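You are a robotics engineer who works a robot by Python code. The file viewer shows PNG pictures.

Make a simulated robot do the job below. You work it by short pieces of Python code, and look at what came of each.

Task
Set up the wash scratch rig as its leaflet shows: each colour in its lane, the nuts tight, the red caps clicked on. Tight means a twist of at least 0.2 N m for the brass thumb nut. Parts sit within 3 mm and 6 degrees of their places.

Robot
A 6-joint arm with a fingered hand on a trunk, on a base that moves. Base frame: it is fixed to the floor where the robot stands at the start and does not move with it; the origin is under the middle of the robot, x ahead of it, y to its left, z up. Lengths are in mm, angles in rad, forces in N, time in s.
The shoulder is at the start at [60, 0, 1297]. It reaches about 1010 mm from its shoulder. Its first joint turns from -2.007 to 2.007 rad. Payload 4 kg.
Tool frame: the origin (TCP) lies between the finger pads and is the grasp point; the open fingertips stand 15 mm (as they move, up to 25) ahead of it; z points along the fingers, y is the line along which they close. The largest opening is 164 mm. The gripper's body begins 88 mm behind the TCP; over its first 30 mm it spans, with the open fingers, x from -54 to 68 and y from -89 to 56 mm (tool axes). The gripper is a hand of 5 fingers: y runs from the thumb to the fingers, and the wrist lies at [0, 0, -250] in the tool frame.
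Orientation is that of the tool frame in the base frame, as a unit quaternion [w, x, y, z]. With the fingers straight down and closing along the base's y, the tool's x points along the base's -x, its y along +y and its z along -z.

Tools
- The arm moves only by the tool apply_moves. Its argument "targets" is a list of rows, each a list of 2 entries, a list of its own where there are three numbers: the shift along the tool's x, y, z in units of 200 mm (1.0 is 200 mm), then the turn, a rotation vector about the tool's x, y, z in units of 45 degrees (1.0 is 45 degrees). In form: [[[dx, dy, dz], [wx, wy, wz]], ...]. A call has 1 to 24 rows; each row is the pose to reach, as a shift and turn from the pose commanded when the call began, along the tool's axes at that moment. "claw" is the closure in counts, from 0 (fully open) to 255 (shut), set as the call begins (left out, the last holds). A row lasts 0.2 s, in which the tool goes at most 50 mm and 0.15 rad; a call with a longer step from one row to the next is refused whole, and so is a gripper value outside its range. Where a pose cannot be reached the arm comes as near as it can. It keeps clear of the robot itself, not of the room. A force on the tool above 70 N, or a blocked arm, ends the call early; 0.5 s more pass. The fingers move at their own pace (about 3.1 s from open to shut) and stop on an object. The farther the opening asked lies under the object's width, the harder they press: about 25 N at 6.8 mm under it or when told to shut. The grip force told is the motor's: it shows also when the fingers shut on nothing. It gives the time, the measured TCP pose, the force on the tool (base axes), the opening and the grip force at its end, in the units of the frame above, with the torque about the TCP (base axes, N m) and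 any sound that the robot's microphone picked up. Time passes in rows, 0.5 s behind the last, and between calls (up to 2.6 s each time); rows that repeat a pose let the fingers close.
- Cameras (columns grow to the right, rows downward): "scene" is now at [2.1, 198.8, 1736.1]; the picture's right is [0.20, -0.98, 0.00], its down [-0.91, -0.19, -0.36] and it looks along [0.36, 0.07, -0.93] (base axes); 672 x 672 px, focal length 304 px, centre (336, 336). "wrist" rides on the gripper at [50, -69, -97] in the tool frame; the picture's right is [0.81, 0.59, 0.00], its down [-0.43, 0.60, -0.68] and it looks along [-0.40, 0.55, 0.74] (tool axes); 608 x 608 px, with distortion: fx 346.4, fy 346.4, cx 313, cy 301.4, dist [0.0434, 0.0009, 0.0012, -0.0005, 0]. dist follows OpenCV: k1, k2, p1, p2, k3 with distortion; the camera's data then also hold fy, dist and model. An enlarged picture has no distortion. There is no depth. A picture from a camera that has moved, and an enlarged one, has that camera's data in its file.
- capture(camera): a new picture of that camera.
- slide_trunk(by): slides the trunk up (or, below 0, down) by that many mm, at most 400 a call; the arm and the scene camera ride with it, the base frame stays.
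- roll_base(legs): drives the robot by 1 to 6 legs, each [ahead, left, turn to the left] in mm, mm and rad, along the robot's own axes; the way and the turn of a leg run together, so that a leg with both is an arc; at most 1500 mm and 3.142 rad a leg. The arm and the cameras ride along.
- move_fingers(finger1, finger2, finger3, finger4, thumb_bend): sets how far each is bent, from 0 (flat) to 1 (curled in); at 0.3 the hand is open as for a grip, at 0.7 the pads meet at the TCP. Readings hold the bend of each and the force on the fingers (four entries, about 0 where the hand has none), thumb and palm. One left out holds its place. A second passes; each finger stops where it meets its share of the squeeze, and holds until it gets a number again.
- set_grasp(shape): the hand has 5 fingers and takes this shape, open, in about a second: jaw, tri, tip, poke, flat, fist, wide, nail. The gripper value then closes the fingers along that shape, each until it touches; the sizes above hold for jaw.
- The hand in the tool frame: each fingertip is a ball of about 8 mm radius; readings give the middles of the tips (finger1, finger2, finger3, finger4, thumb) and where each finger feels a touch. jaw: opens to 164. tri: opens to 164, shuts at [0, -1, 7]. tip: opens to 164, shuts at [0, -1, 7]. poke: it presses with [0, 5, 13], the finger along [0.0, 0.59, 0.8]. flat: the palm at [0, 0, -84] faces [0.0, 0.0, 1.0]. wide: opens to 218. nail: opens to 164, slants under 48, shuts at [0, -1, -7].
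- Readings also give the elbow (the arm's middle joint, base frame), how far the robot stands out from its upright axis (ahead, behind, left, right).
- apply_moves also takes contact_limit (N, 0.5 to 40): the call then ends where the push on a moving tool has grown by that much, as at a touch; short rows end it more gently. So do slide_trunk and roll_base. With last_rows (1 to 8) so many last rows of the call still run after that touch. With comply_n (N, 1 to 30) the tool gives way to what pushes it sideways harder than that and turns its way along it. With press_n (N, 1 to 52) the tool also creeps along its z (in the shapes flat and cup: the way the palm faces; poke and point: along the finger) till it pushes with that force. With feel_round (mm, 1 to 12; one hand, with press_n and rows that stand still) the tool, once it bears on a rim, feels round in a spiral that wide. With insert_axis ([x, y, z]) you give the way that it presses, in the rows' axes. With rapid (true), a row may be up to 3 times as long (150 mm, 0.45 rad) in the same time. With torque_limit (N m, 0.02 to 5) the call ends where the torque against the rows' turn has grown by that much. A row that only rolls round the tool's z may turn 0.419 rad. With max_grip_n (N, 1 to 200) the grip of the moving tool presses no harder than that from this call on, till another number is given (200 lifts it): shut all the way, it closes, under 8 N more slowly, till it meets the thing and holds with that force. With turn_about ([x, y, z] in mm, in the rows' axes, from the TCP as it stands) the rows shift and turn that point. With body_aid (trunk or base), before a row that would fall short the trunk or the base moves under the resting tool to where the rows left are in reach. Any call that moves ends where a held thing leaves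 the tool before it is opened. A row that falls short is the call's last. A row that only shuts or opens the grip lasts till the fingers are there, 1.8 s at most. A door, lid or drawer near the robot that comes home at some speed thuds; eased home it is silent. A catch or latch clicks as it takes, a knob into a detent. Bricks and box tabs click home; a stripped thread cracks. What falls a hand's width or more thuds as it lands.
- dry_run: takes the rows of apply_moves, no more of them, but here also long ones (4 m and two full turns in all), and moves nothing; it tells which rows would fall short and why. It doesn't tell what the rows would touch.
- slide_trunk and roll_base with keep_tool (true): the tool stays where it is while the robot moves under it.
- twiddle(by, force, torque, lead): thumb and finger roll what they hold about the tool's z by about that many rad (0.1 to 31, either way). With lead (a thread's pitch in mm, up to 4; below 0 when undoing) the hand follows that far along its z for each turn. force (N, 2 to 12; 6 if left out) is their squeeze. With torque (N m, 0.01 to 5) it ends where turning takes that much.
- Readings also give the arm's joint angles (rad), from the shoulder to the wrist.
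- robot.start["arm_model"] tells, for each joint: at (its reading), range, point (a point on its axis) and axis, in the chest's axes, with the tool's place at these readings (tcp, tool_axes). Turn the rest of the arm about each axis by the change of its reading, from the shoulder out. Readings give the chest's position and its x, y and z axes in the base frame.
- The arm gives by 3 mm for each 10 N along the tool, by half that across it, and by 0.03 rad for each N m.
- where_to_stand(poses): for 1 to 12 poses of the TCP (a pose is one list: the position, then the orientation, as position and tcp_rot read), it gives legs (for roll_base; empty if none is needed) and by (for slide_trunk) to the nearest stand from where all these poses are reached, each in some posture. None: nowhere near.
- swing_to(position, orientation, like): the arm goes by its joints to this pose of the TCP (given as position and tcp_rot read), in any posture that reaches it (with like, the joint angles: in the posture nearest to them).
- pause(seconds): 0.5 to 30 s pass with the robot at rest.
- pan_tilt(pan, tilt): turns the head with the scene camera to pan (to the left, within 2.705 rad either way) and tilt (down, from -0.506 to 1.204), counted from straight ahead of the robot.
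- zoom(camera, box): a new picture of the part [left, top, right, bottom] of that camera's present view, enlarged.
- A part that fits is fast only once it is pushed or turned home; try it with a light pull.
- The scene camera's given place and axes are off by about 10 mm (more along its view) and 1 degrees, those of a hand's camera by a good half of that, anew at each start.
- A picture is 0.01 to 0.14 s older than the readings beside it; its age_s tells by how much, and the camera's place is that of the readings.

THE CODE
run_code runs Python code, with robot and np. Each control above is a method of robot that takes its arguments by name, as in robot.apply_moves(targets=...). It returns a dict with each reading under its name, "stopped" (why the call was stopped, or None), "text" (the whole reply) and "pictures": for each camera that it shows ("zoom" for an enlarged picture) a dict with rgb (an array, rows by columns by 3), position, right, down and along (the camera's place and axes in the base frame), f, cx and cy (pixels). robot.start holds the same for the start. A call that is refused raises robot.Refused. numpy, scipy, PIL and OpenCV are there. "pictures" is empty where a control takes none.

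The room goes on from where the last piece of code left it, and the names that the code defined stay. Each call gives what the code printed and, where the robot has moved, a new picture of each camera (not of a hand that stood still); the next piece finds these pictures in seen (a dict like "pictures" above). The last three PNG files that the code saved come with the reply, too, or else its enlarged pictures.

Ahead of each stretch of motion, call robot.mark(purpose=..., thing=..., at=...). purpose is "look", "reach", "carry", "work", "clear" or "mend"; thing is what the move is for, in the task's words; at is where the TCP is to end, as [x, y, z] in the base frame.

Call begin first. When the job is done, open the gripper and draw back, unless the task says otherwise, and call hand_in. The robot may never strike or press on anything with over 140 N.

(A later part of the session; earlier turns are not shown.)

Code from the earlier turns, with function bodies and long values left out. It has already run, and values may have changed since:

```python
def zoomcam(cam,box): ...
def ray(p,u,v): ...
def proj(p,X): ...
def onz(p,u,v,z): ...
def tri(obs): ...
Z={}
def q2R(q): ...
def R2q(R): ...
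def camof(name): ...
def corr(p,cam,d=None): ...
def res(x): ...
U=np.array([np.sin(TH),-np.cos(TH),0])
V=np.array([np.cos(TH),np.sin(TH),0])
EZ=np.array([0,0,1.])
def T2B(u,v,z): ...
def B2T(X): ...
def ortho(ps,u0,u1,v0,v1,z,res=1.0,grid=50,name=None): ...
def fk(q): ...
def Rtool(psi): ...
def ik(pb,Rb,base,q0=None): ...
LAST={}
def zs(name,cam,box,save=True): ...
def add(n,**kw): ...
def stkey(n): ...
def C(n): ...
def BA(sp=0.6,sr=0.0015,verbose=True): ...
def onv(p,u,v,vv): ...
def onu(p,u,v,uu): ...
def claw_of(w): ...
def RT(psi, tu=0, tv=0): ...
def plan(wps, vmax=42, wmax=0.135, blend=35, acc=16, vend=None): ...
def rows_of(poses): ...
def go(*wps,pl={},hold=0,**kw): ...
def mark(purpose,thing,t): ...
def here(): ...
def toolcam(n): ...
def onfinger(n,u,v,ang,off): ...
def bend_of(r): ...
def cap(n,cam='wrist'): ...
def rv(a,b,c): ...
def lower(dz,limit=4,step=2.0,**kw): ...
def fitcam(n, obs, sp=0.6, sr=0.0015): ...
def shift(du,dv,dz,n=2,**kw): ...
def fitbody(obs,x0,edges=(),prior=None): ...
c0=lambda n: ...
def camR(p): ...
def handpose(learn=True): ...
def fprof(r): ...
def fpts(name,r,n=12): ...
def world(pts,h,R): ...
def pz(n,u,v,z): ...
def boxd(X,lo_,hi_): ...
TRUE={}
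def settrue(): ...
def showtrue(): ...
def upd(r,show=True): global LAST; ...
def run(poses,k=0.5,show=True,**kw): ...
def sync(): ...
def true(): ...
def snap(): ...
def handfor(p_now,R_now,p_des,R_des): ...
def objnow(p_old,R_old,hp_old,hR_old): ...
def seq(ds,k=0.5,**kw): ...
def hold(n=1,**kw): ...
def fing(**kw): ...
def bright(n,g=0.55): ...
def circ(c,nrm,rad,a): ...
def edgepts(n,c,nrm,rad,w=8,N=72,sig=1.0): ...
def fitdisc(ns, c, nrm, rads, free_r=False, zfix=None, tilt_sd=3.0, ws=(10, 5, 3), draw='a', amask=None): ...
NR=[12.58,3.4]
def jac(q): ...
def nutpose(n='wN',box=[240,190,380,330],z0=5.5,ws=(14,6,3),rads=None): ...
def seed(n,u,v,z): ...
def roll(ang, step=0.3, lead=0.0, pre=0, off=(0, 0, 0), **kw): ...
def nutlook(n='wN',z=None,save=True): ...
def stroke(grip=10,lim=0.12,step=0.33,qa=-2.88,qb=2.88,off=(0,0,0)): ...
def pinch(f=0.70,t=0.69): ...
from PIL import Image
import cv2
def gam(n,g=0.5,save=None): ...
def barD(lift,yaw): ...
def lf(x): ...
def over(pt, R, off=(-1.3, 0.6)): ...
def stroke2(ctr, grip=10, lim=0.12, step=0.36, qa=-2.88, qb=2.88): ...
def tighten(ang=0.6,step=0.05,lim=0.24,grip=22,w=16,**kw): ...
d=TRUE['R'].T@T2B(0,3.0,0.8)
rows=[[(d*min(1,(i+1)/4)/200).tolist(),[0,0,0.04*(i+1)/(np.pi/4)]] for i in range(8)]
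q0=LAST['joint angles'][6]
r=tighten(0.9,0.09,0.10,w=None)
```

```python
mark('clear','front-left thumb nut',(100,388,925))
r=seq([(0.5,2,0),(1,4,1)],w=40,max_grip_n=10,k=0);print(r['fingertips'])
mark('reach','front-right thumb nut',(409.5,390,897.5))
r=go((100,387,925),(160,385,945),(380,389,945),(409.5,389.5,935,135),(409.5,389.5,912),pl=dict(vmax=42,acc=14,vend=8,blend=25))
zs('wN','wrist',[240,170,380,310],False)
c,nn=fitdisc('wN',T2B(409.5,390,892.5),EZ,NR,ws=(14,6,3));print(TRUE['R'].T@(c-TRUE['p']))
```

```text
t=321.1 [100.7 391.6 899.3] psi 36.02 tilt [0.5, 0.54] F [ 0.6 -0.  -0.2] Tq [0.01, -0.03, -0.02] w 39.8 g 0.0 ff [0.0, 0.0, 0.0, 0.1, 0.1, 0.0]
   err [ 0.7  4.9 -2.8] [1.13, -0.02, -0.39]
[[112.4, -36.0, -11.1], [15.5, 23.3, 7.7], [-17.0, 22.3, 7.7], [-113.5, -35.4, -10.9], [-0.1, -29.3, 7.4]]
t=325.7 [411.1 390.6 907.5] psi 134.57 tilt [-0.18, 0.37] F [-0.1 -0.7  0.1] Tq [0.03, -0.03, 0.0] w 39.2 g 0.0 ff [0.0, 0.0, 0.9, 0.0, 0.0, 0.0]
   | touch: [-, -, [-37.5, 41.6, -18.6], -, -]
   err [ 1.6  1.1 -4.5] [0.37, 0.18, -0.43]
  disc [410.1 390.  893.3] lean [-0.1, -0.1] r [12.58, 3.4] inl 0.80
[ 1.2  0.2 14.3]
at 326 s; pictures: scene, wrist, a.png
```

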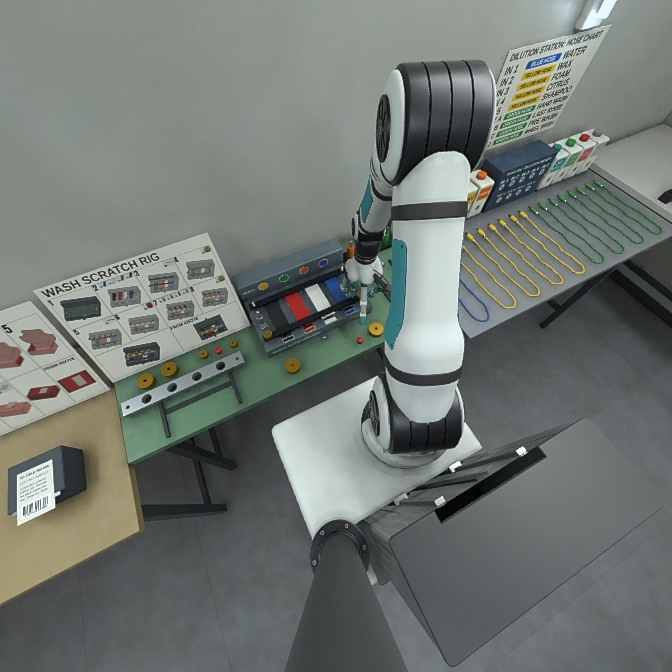

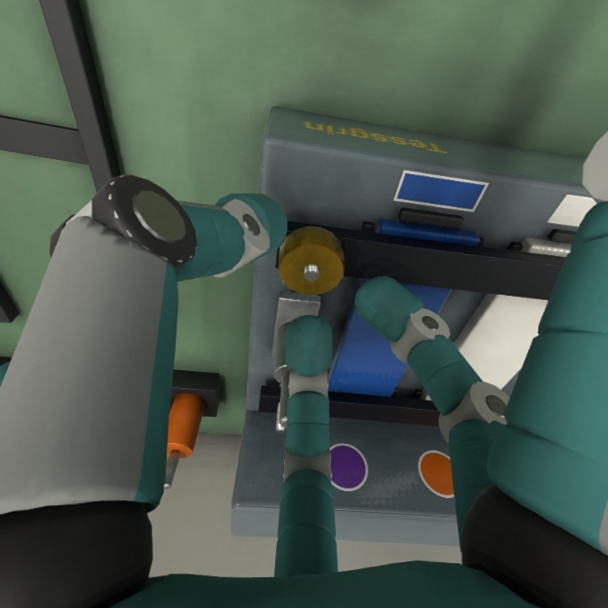

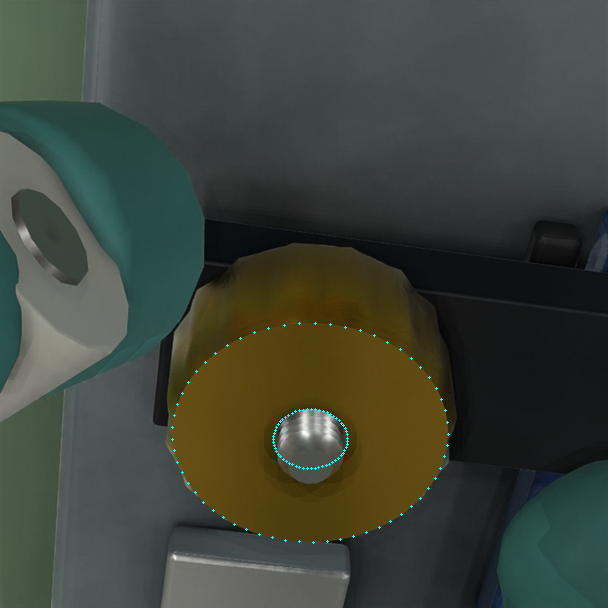

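```python
for rr in (18,19,20,22,24,28):
    pr=fprof(rr);q=np.concatenate([np.linspace(pr[i],pr[i+1],40) for i in range(3)])
    out=[]
    for tz in (896,898,900,903,907.5):
        zt=tz-924
        d=np.hypot(np.maximum(57.5-q[:,0],0),np.maximum(zt-q[:,1],0)).min();out.append(round(d,1))
    print(rr,np.round(pr,1).tolist(),out)
zs('wA','wrist',[200,280,420,500]);zs('sA','scene',[325,265,395,335])
```

```text
18 [[50.0, -92.0], [46.7, -40.1], [31.2, -9.9], [18.0, 7.0]] [np.float64(15.1), np.float64(16.0), np.float64(17.0), np.float64(18.3), np.float64(20.4)]
19 [[50.0, -92.0], [47.8, -40.0], [32.3, -9.8], [19.0, 7.0]] [np.float64(14.1), np.float64(15.1), np.float64(16.0), np.float64(17.3), np.float64(19.4)]
20 [[50.0, -92.0], [48.8, -40.0], [33.3, -9.7], [20.0, 7.0]] [np.float64(13.2), np.float64(14.1), np.float64(15.0), np.float64(16.4), np.float64(18.4)]
22 [[50.0, -92.0], [50.7, -40.0], [35.5, -9.6], [22.0, 7.0]] [np.float64(11.4), np.float64(12.3), np.float64(13.2), np.float64(14.6), np.float64(16.6)]
24 [[50.0, -92.0], [52.6, -40.1], [37.6, -9.6], [24.0, 7.0]] [np.float64(9.7), np.float64(10.6), np.float64(11.5), np.float64(12.8), np.float64(14.8)]
28 [[50.0, -92.0], [56.0, -40.3], [41.6, -9.6], [28.0, 7.0]] [np.float64(6.6), np.float64(7.5), np.float64(8.3), np.float64(9.6), np.float64(11.5)]
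at 326 s; pictures: wA.png, sA.png
```

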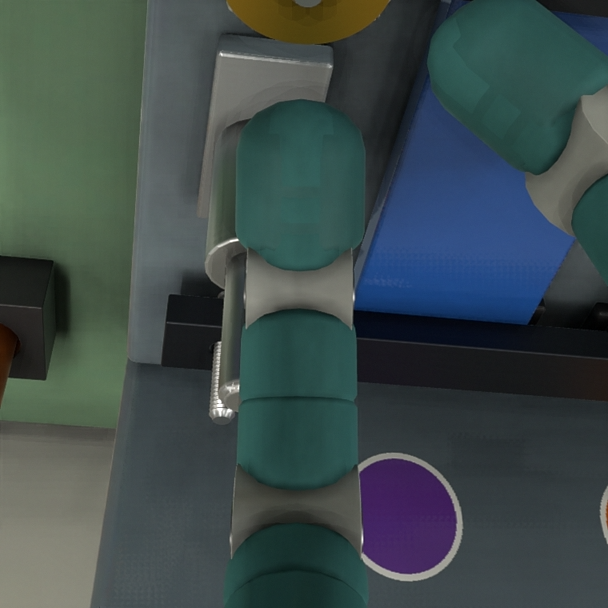

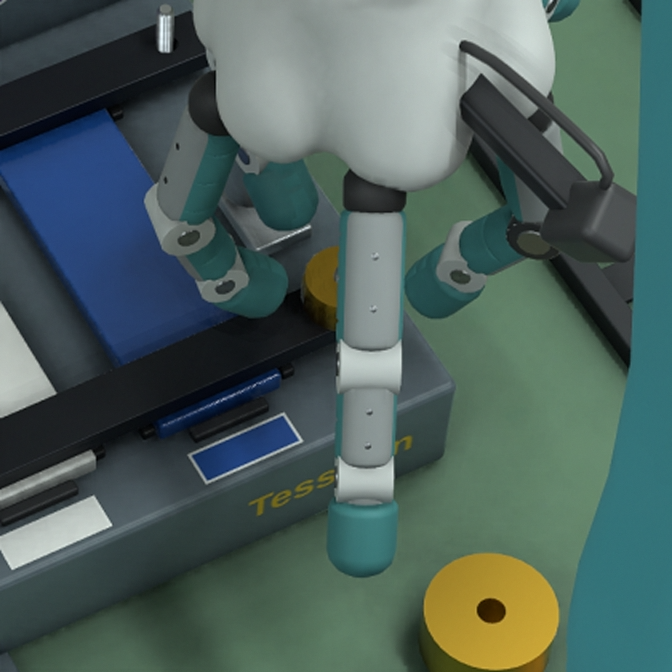

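```python
t=over(B2T(c),RT(150));print(t)
r=go((t[0],t[1]-0.3,905,148),(t[0],t[1],896.2,150),pl=dict(vmax=5,acc=4,blend=3),w=31)
mark('work','front-right thumb nut',(409.5,390,896))
sync()
r=roll(3.2,step=0.16,lead=1.0,pre=1,w=18,max_grip_n=16,torque_limit=0.14)
zs('wN','wrist',[240,190,380,330]);print(r['fingertips'])
```

```text
[409.9 388.5 893.3]
t=327.0 [410.7 390.8 896. ] psi 149.88 tilt [-0.33, 0.13] F [-1.1 -0.1  5.8] Tq [-0.05, 0.13, 0.01] w 31.5 g 0.0 ff [0.0, 6.5, 0.0, 0.0, 0.1, 0.0]
   | touch: [-, [10.9, 14.1, 12.6], -, -, -]
   err [ 0.7  2.3 -0.2] [0.13, 0.33, -0.12]
t=330.9 [407.1 391.1 895.2] psi 81.67 tilt [0.01, 0.05] F [-3.4  1.8  0.2] Tq [0.07, 0.03, 0.13] w 25.3 g 15.6 ff [0.1, 5.9, 11.4, 0.0, 14.0, 0.0]
   | touch: [-, [5.7, 10.3, 3.5], [-9.9, 10.5, 9.7], -, [-0.5, -13.0, 6.1]]
   | stopped in row 11: the torque grew by the amount asked; the commanded pose is now the measured one
   turned 1.20, q6 -0.24
[[88.9, -28.4, 4.6], [8.5, 16.1, 3.5], [-10.6, 15.7, 5.7], [-90.3, -28.6, 5.2], [0.3, -18.7, 6.0]]
at 331 s; pictures: scene, wrist, wN.png
```

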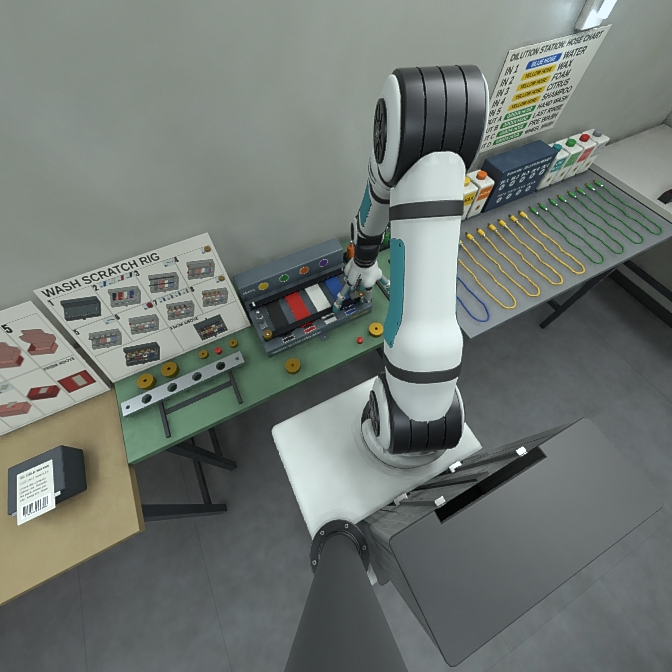

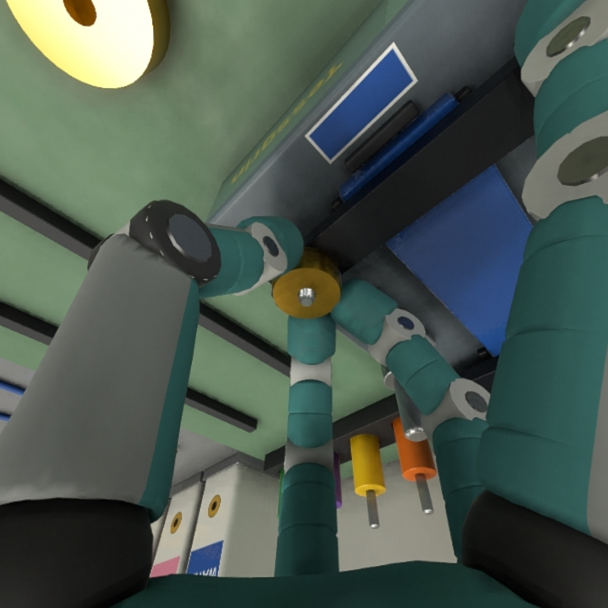

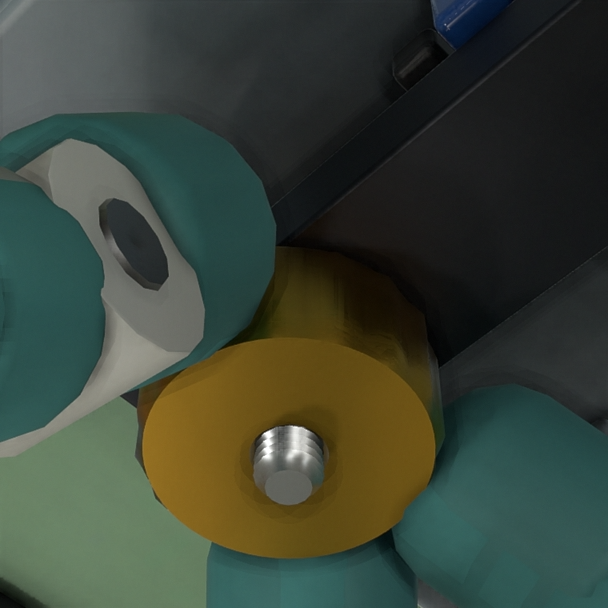

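```python
def tight2(ang,step,lim,shift=(0,0,0),n_shift=4,**kw):
    if 'w' in kw: kw['claw']=claw_of(kw.pop('w'))
    d=TRUE['R'].T@T2B(*shift);n=int(round(ang/step))
    rows=[[(d*min(1,(i+1)/n_shift)/200).tolist(),[0,0,step*(i+1)/(np.pi/4)]] for i in range(n)]
    q0=LAST['joint angles'][6]
    r=upd(robot.apply_moves(targets=rows+rows[-1:],torque_limit=lim,**kw));sync();print('   turned %.2f'%(r['joint angles'][6]-q0),r['fingertips']);return r
r=tight2(0.8,0.07,0.15,(1.6,-0.6,0.8),w=16,max_grip_n=22)
zs('wN','wrist',[240,190,380,330])
```

```text
t=332.2 [410.1 391.7 894.3] psi 73.37 tilt [-0.24, 0.2] F [-1.8  1.3  0.4] Tq [0.1, 0.03, 0.31] w 25.4 g 22.4 ff [0.0, 9.6, 16.2, 0.1, 22.1, 0.0]
   | touch: [-, [6.3, 9.7, 4.5], [-8.8, 12.1, 13.4], -, [0.1, -14.8, 5.6]]
   | stopped in row 4: the torque grew by the amount asked; the commanded pose is now the measured one
   turned 0.14 [[88.9, -28.4, 4.6], [10.0, 14.9, 4.0], [-7.6, 16.5, 6.1], [-90.3, -28.6, 5.2], [-0.1, -18.4, 6.5]]
at 332 s; pictures: scene, wrist, wN.png
```

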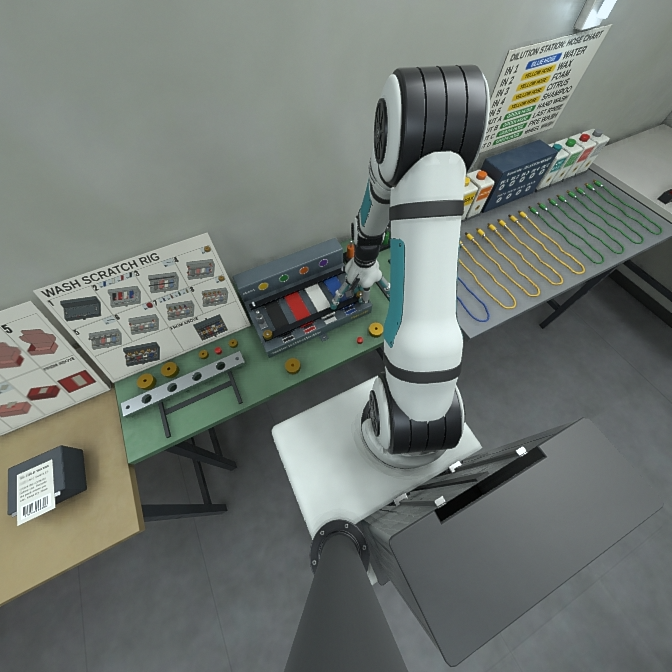

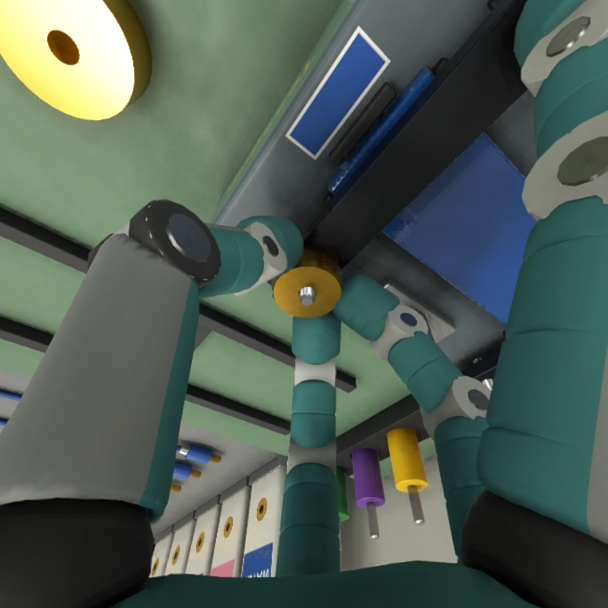

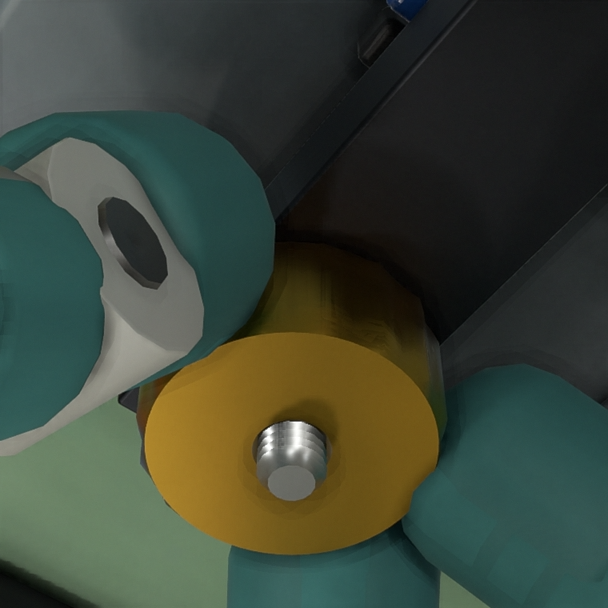

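```python
d=TRUE['R'].T@(T2B(409.8,390.0,897.2)-TRUE['p'])
r=roll(-0.6,step=0.2,pre=1,w=31,off=tuple(d))
zs('wN','wrist',[240,190,380,330],False)
c,nn=fitdisc('wN',T2B(409.9,390,892.9),EZ,NR,ws=(14,6,3));print(TRUE['R'].T@(c-TRUE['p']),r['fingertips'])
```

```text
t=334.3 [409.1 389.  897. ] psi 107.23 tilt [-0.12, -0.26] F [-0.8  1.4 -0.5] Tq [0.0, -0.02, -0.03] w 29.7 g 0.0 ff [0.0, 1.1, 0.1, 0.0, 0.1, 0.0]
   | touch: [-, [7.6, 11.0, 4.5], -, -, -]
   turned -0.58, q6 -0.68
  disc [409.7 389.9 892.4] lean [0.1, 0.1] r [12.58, 3.4] inl 0.82
[-0.8  0.8  4.6] [[88.9, -28.4, 4.6], [10.8, 17.3, 5.0], [-9.4, 19.4, 6.0], [-90.3, -28.6, 5.2], [0.1, -20.6, 5.6]]
at 334 s; pictures: scene, wrist, a.png
```

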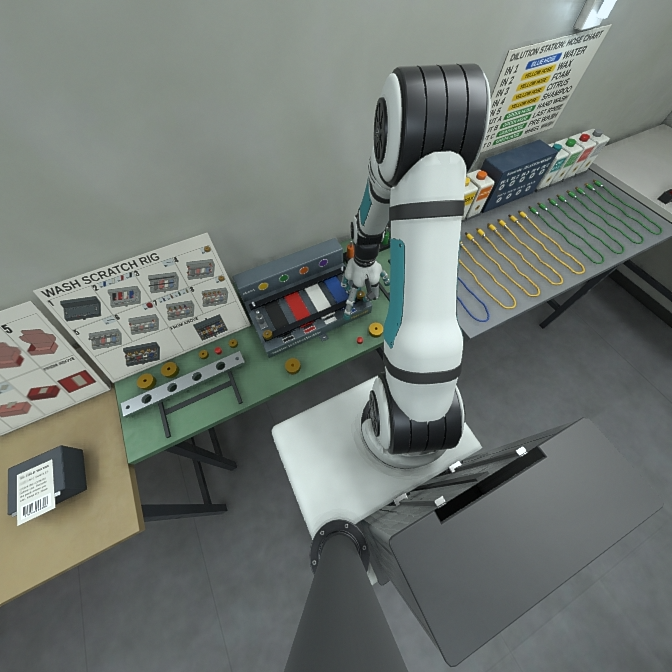

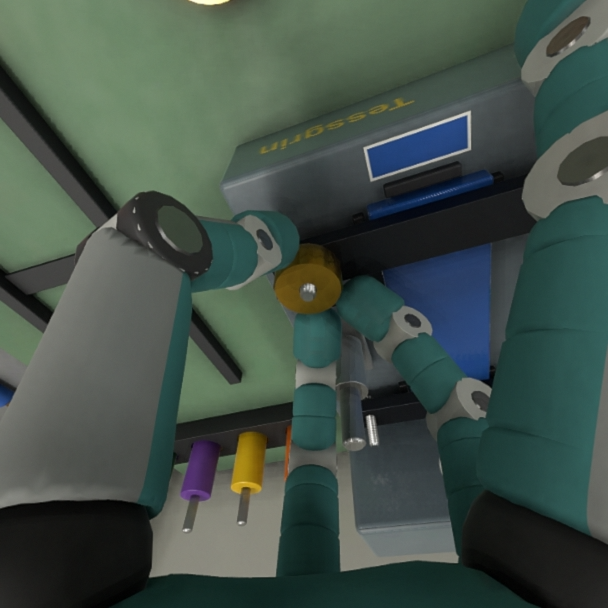

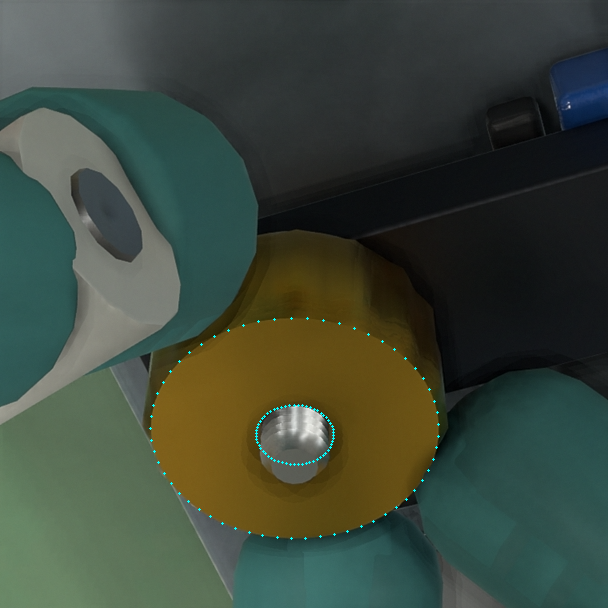

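```python
r=hold(1,w=17,max_grip_n=20);sync()
r=tight2(1.6,0.08,0.25,(0,0,-0.3));
zs('wN','wrist',[240,190,380,330])
```

```text
t=336.1 [409.6 388.9 896.5] psi 107.08 tilt [-0.11, -0.27] F [1.3 1.  0.4] Tq [0.02, 0.0, 0.05] w 24.7 g 14.4 ff [0.1, 5.5, 7.6, 0.0, 10.9, 0.0]
   | mean force: [0.85, 0.24, 0.14]
   | touch: [-, [8.5, 10.9, 5.3], [-8.4, 11.1, 6.1], -, [-0.3, -12.3, 5.6]]
   err [ 0.4 -0.1 -0.5] [-0.01, -0.01, -0.15]
t=344.0 [410.2 387.4 897.2] psi 20.11 tilt [-0.2, -0.12] F [ 1.  -1.3  0. ] Tq [-0.02, 0.01, 0.25] w 24.2 g 19.9 ff [0.0, 14.0, 9.8, 0.0, 17.8, 0.1]
   | touch: [-, [9.5, 12.3, 5.9], [-8.1, 8.7, 6.6], -, [1.7, -13.1, 4.4]]
   | stopped in row 20: the torque grew by the amount asked; the commanded pose is now the measured one
   turned 1.51 [[88.6, -29.0, 5.1], [12.7, 15.6, 6.4], [-10.9, 13.2, 5.4], [-89.1, -29.4, 3.9], [0.2, -17.4, 5.4]]
at 344 s; pictures: scene, wrist, wN.png
```

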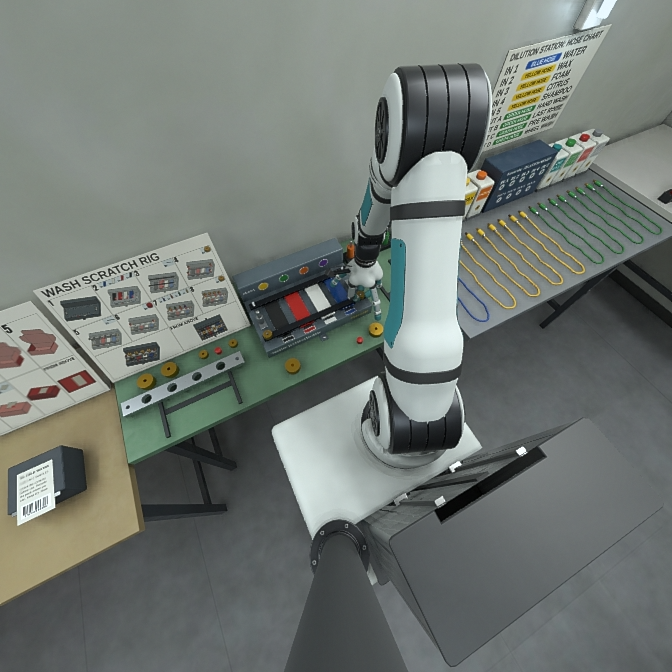

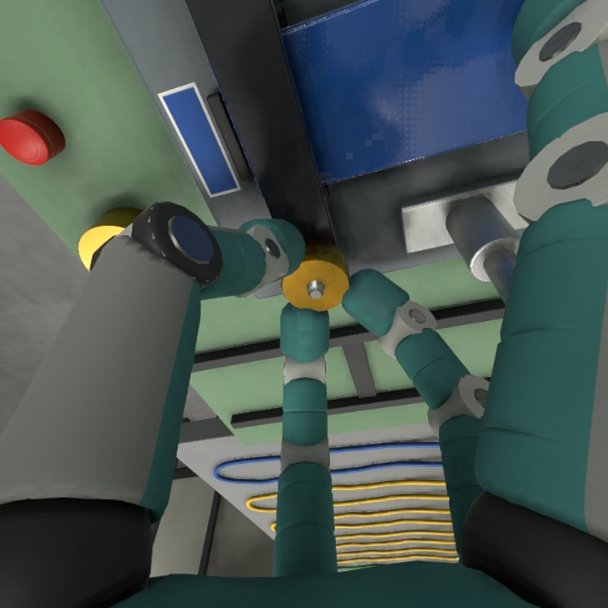

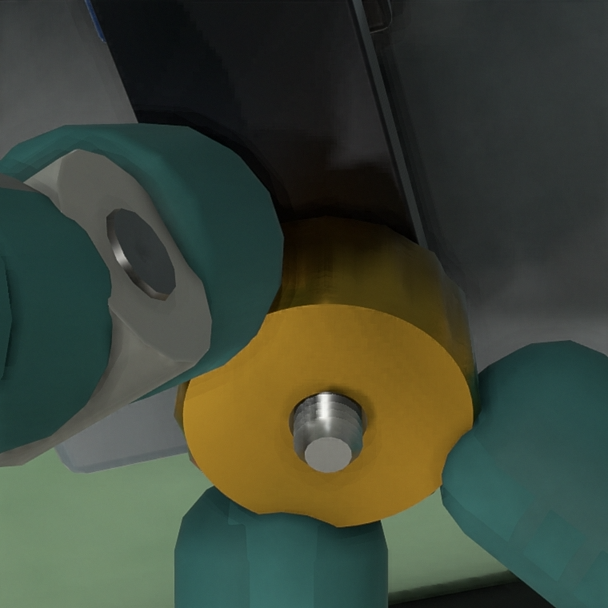

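```python
r=tight2(0.32,0.08,0.09,(-0.3,1.5,-0.5));
zs('wN','wrist',[240,190,380,330])
```

```text
t=345.4 [409.9 389.  896.1] psi 1.38 tilt [-0.42, -0.11] F [ 1.6 -3.5  0.7] Tq [-0.05, -0.02, 0.2] w 24.7 g 19.7 ff [0.0, 11.0, 11.7, 0.0, 18.0, 0.1]
   | touch: [-, [6.4, 13.2, 4.5], [-6.7, 11.6, 6.4], -, [0.7, -12.9, 5.9]]
   turned 0.32 [[88.6, -29.0, 5.1], [11.2, 17.4, 5.6], [-9.2, 14.9, 5.6], [-89.1, -29.4, 3.9], [-0.1, -18.1, 6.4]]
at 345 s; pictures: scene, wrist, wN.png
```

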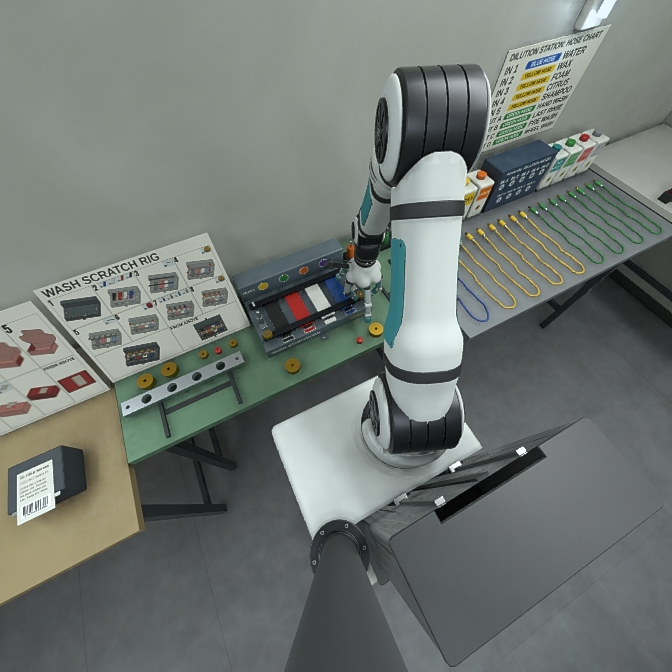

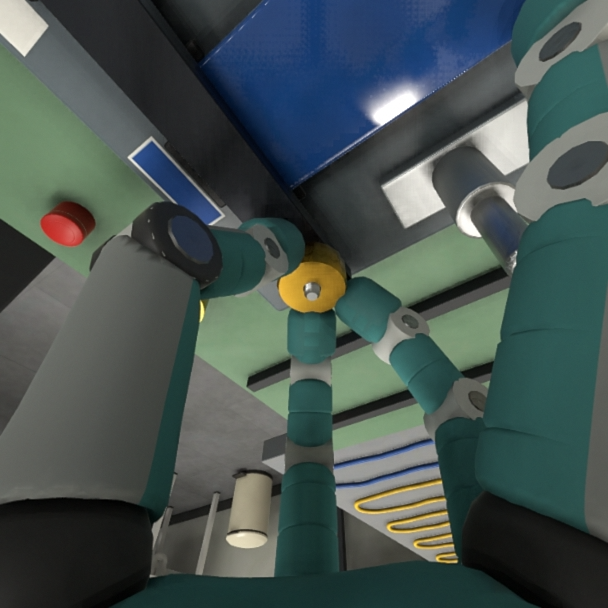

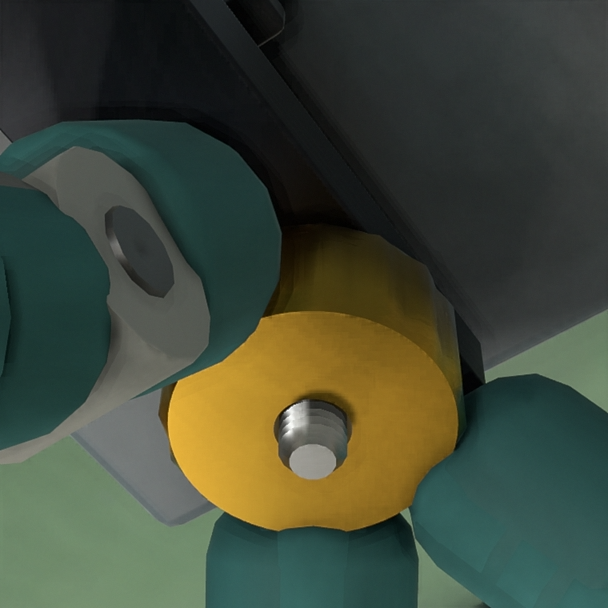

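```python
r=upd(robot.twiddle(by=2.0,force=12,torque=0.3,lead=1.0));sync();print(r['fingertips'],r['joint angles'][6])
zs('wN','wrist',[240,190,380,330])
```

```text
t=362.0 [403.7 392.9 896.5] psi -52.46 tilt [-0.39, -0.22] F [ 2.4 -0.4  0.7] Tq [0.01, -0.04, -0.01] w 35.1 g 0.1 ff [0.0, 2.3, 0.0, 0.0, 0.0, 0.1]
   | mean force: [1.82, 0.52, -0.11]
   | touch: [-, [11.9, 15.9, 6.7], -, -, -]
   | fingers rolled: 2.007
   | strokes: 2
[[111.5, -36.9, -10.6], [15.1, 22.7, 7.3], [-15.5, 20.5, 5.7], [-112.1, -36.1, -9.6], [-0.5, -24.6, 5.9]] 2.114
at 362 s; pictures: scene, wrist, wN.png
```

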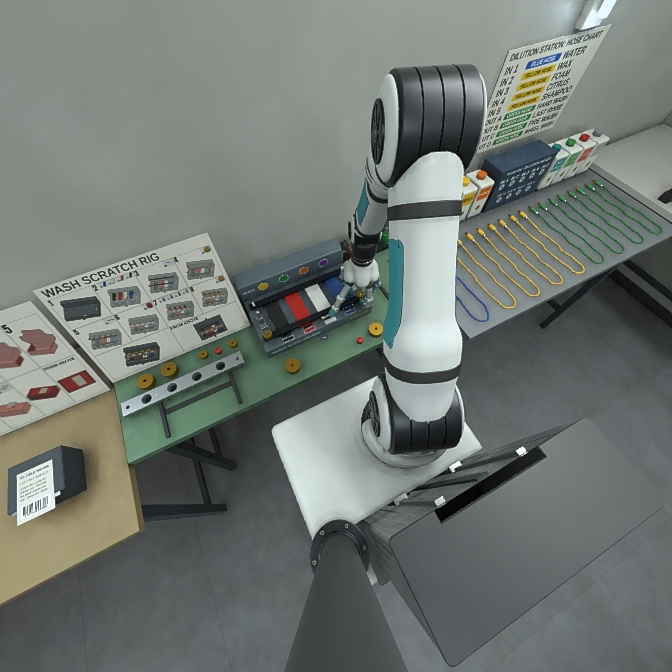

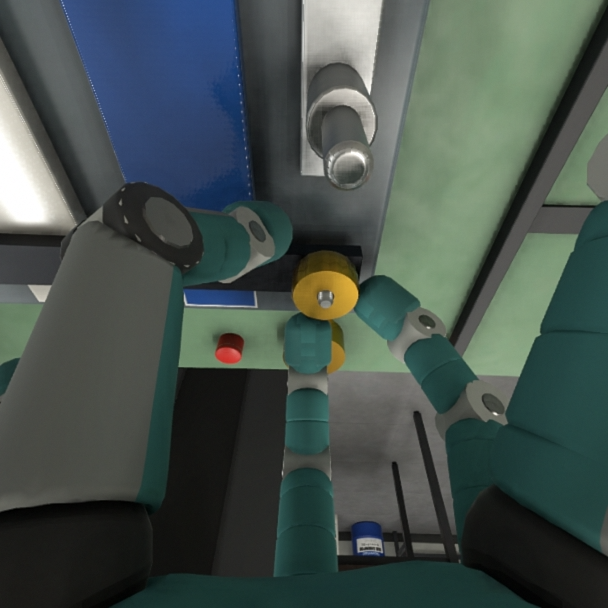

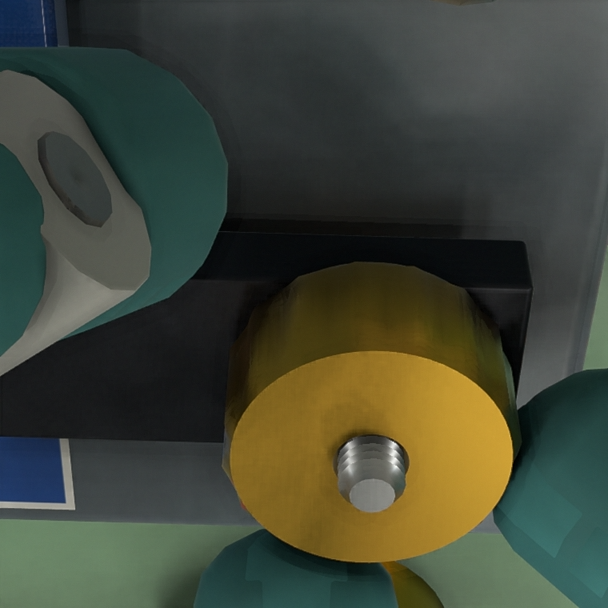

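```python
c,nn=fitdisc('wN',seed('wN',371,456,892.3),EZ,NR,ws=(8,4,2));print(TRUE['R'].T@(c-TRUE['p']))
def proud(n,c,px):
    o,d=ray(C(n),*px);A=np.array([d,-EZ]).T;t=np.linalg.lstsq(A,c-o,rcond=None)[0];return t[1]
print('proud',proud('wN',c,(372,495)))
d=TRUE['R'].T@(T2B(409.7,389.8,896.9)-TRUE['p'])
r=roll(-2.3,step=0.36,w=31,off=tuple(d),torque_limit=0.15)
zs('wN','wrist',[240,190,380,330],False)
c,nn=fitdisc('wN',T2B(409.7,389.9,892.4),EZ,NR,ws=(14,6,3));print(TRUE['R'].T@(c-TRUE['p']),r['fingertips'])
```

```text
disc [410.4 388.7 891.8] lean [0.1, 0.1] r [12.58, 3.4] inl 0.86
[2.8 7.4 4.6]
proud 4.111029075929948
t=364.8 [408.6 390.  899.1] psi 79.16 tilt [-0.46, -0.49] F [-0.1 -0.7  0.2] Tq [0.03, -0.0, -0.03] w 31.1 g 0.1 ff [0.1, 0.0, 0.0, 0.0, 0.1, 0.0]
   turned -2.31, q6 -0.20
  disc [410.  390.  893.5] lean [-0.0, 0.1] r [12.58, 2.45] inl 0.81
[-1.5  0.3  5.5] [[104.6, -33.7, -4.8], [13.6, 18.0, 6.0], [-13.4, 18.0, 5.2], [-105.7, -33.9, -6.1], [0.0, -21.2, 5.4]]
at 365 s; pictures: scene, wrist, a.png
```

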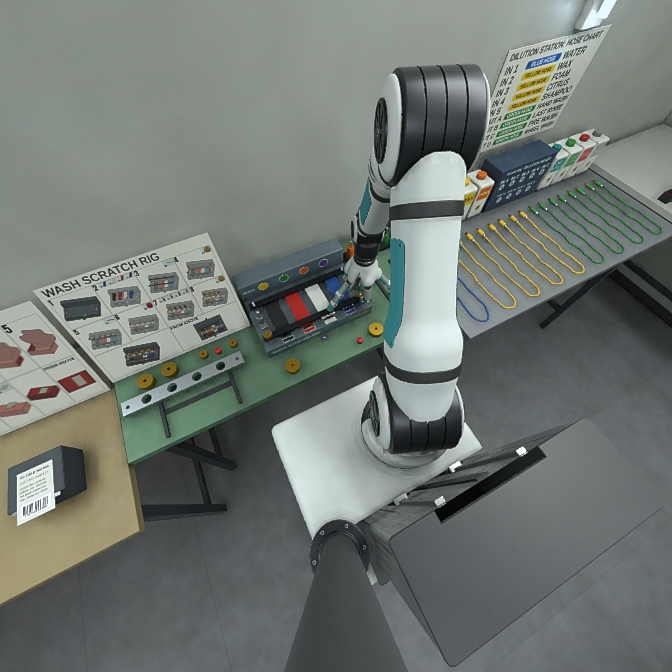

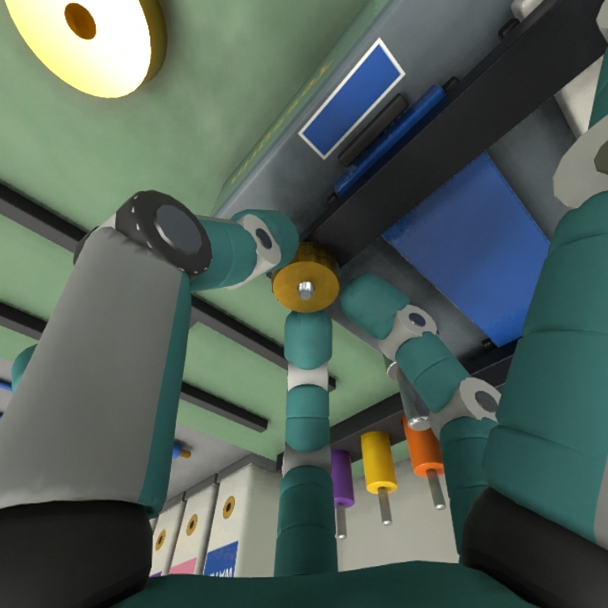

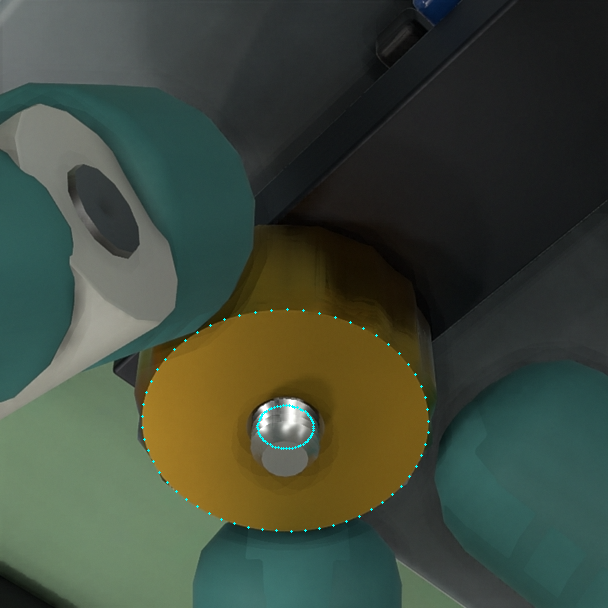

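```python
r=seq([(0.4,0,-1.2),(0.6,0,-2.3)],k=0)
r=hold(1,w=15,max_grip_n=24);sync()
zs('w_0','wrist',[255,220,365,330],False)
for i in range(1,4):
    r=tight2(0.16,0.08,0.33)
    zs('w_%d'%i,'wrist',[255,220,365,330],False)
    if r['stopped']: break
Image.fromarray(np.vstack([np.hstack([Z['w_0']['rgb'],Z['w_1']['rgb']]),np.hstack([Z['w_%d'%max(1,i-1)]['rgb'],Z['w_%d'%i]['rgb']])])).save('a.png')
```

```text
t=365.5 [408.9 389.6 899.2] psi 79.14 tilt [-0.46, -0.48] F [ 0.4 -0.6  0.7] Tq [-0.02, -0.01, -0.01] w 30.0 g 0.1 ff [0.2, 0.0, 0.0, 0.1, 0.0, 0.0]
   | stopped in row 1: the held thing left the tool; the commanded pose is now the measured one
t=366.4 [408.6 389.6 898.6] psi 79.13 tilt [-0.47, -0.5] F [-0.3 -1.1 -0.2] Tq [0.01, -0.0, 0.02] w 22.9 g 16.6 ff [0.0, 7.3, 9.3, 0.0, 13.5, 0.1]
   | mean force: [-0.19, 0.1, 0.15]
   | touch: [-, [6.8, 11.1, 6.0], [-8.1, 11.0, 6.8], -, [-1.1, -12.2, 5.1]]
   err [-0.3 -0.  -0.6] [-0.02, 0.01, -0.01]
t=367.5 [408.5 389.5 897.4] psi 70.19 tilt [-0.64, -0.46] F [ 1.3 -1.3  0.3] Tq [0.04, 0.0, 0.08] w 22.7 g 24.3 ff [0.0, 12.5, 13.9, 0.0, 21.7, 0.1]
   | touch: [-, [8.3, 10.4, 5.6], [-6.5, 11.7, 6.5], -, [-0.1, -13.8, 5.9]]
   turned 0.16 [[90.1, -29.4, 3.6], [11.1, 13.5, 6.0], [-9.3, 16.2, 6.5], [-100.7, -32.7, 0.5], [0.0, -18.1, 6.3]]
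t=368.5 [408.8 389.6 897.7] psi 61.44 tilt [-0.5, -0.53] F [ 1.8 -0.2 -0.6] Tq [0.0, 0.01, 0.23] w 22.7 g 24.5 ff [0.0, 13.0, 15.1, 0.0, 23.2, 0.0]
   | touch: [-, [8.6, 8.3, 6.9], [-6.2, 12.3, 5.7], -, [1.2, -12.9, 5.2]]
   turned 0.15 [[88.4, -29.0, 4.9], [12.1, 12.8, 6.0], [-7.1, 16.8, 6.2], [-89.6, -28.9, 4.2], [0.0, -18.1, 6.3]]
t=369.4 [405.4 393.2 897.6] psi 51.66 tilt [-0.56, -0.46] F [-5.4  5.6 -0.3] Tq [0.04, 0.01, 0.15] w 22.2 g 23.9 ff [0.0, 11.0, 18.4, 0.1, 21.8, 0.0]
   | touch: [-, [5.6, 7.9, 5.4], [-7.3, 13.2, 6.3], -, [-1.2, -12.7, 5.4]]
   turned 0.17 [[88.4, -29.0, 4.9], [10.5, 12.1, 5.6], [-9.9, 16.8, 5.7], [-88.7, -29.7, 4.8], [0.0, -18.1, 6.3]]
at 369 s; pictures: scene, wrist, a.png
```

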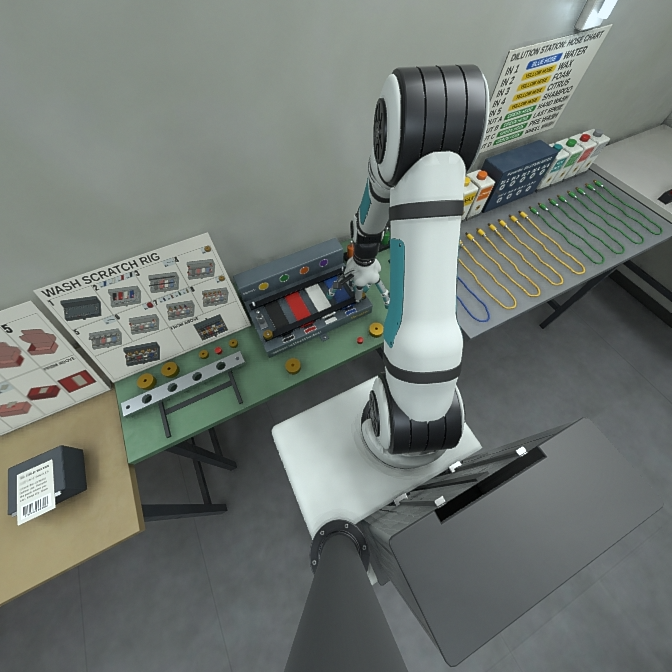

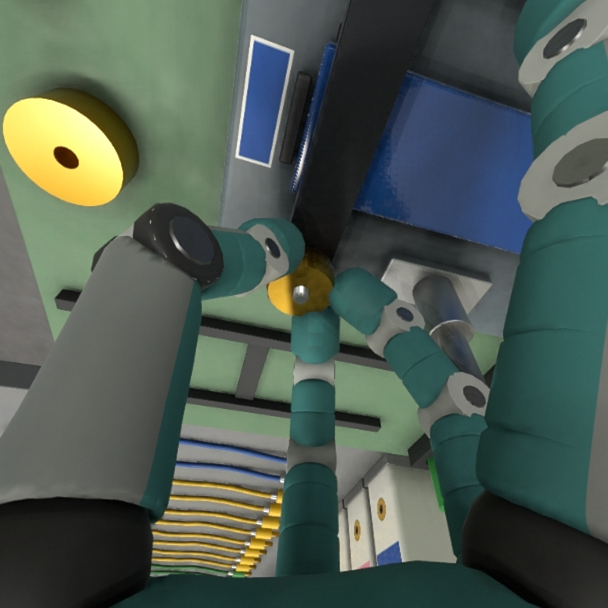

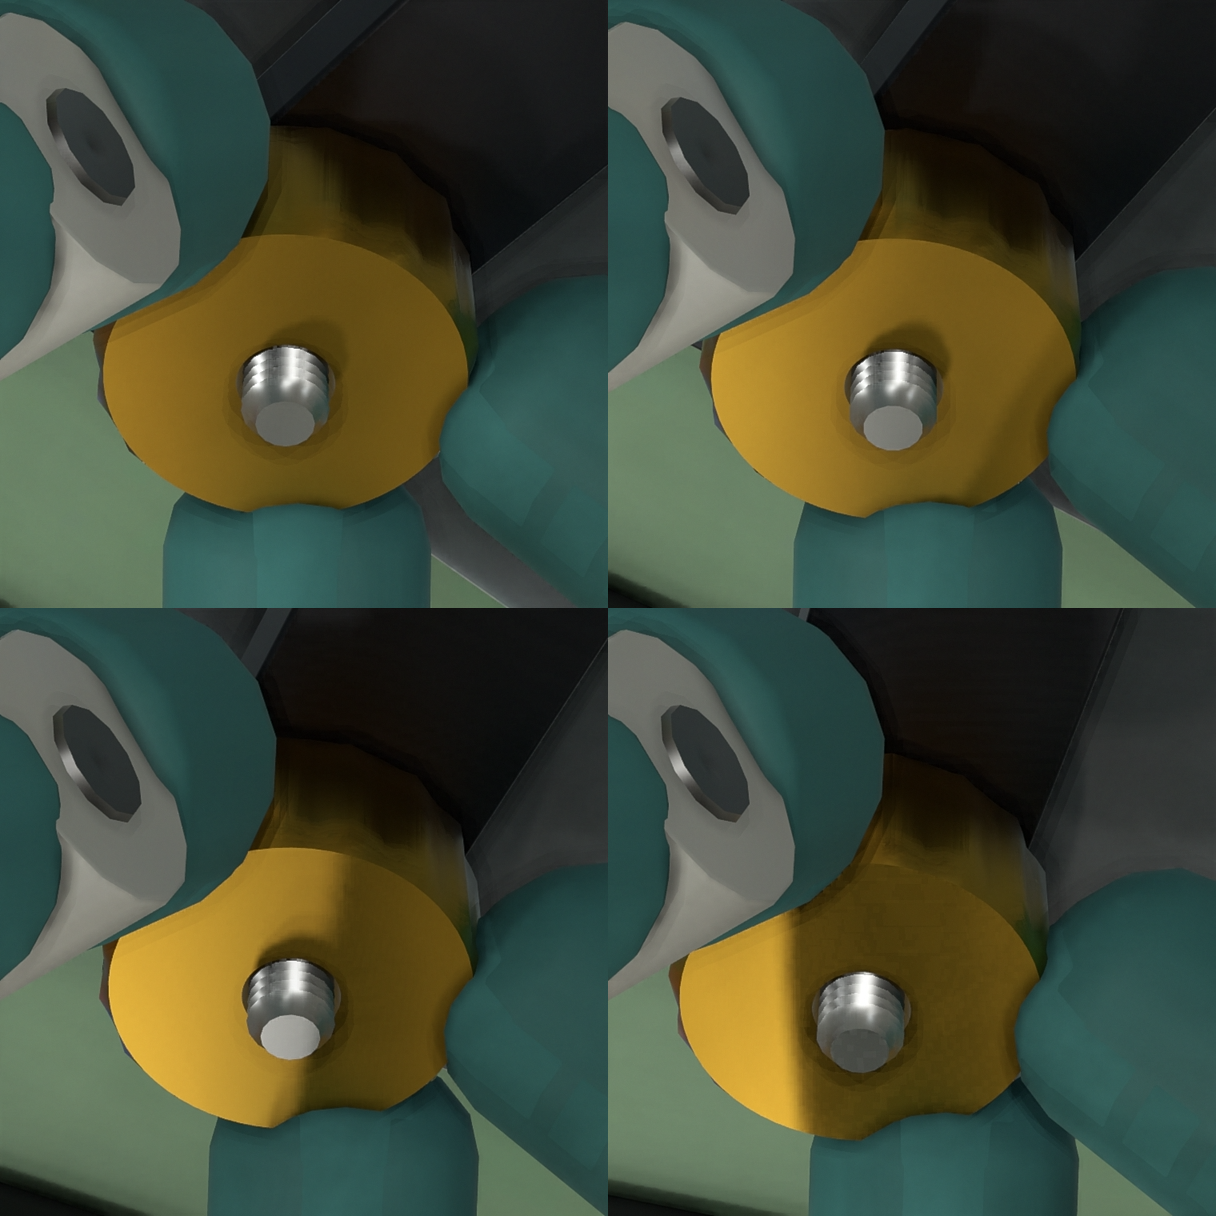

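```python
def unwrap(n,c,a0,a1,mode='side',N=900):
    cs=C(n);a=np.radians(np.linspace(a0,a1,N))
    if mode=='side':
        zz=np.linspace(0.5,-16,110);A,ZZ=np.meshgrid(a,zz);rr=12.9
        X=c+(rr*np.cos(A))[...,None]*U+(rr*np.sin(A))[...,None]*V+ZZ[...,None]*EZ
    else:
        rs=np.linspace(4,15,110);A,RR=np.meshgrid(a,rs)
        X=c+(RR*np.cos(A))[...,None]*U+(RR*np.sin(A))[...,None]*V
    q=proj(cs,X.reshape(-1,3)).reshape(X.shape[0],X.shape[1],2).astype('f4')
    return cv2.remap(Z[n]['rgb'],q[...,0],q[...,1],cv2.INTER_LINEAR)
cc={}
for i,px in enumerate([(286,376),(286,379),(291,380),(252,392)]):
    cc[i],_=fitdisc('w_%d'%i,seed('w_%d'%i,*px,892.4),EZ,[12.58],ws=(10,5,2),tilt_sd=0.3,draw=None)
ims=[(255*(unwrap('w_%d'%i,cc[i],100,280)/255.)**0.45).astype('u1') for i in range(4)]
def hp(im):
    g=cv2.cvtColor(im,cv2.COLOR_RGB2GRAY).astype('f4')+5;h=g/cv2.GaussianBlur(g,(0,0),7)-1
    return cv2.cvtColor(np.clip(128+2500*cv2.GaussianBlur(h,(0,0),1.2),0,255).astype('u1'),cv2.COLOR_GRAY2RGB)
ims+=[hp(unwrap('w_%d'%i,cc[i],-90,270,'top')) for i in range(4)]
Image.fromarray(np.vstack(ims)).save('a.png')
```

```text
disc [409.9 389.9 893.4] lean [-0.1, 0.0] r [12.58] inl 0.88
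  disc [410.1 389.7 892.5] lean [0.0, -0.1] r [12.58] inl 0.96
  disc [410.2 389.9 892.9] lean [-0.0, 0.0] r [12.58] inl 0.89
  disc [408.7 391.1 892.8] lean [0.0, 0.0] r [12.58] inl 0.96
at 369 s; pictures: a.png
```

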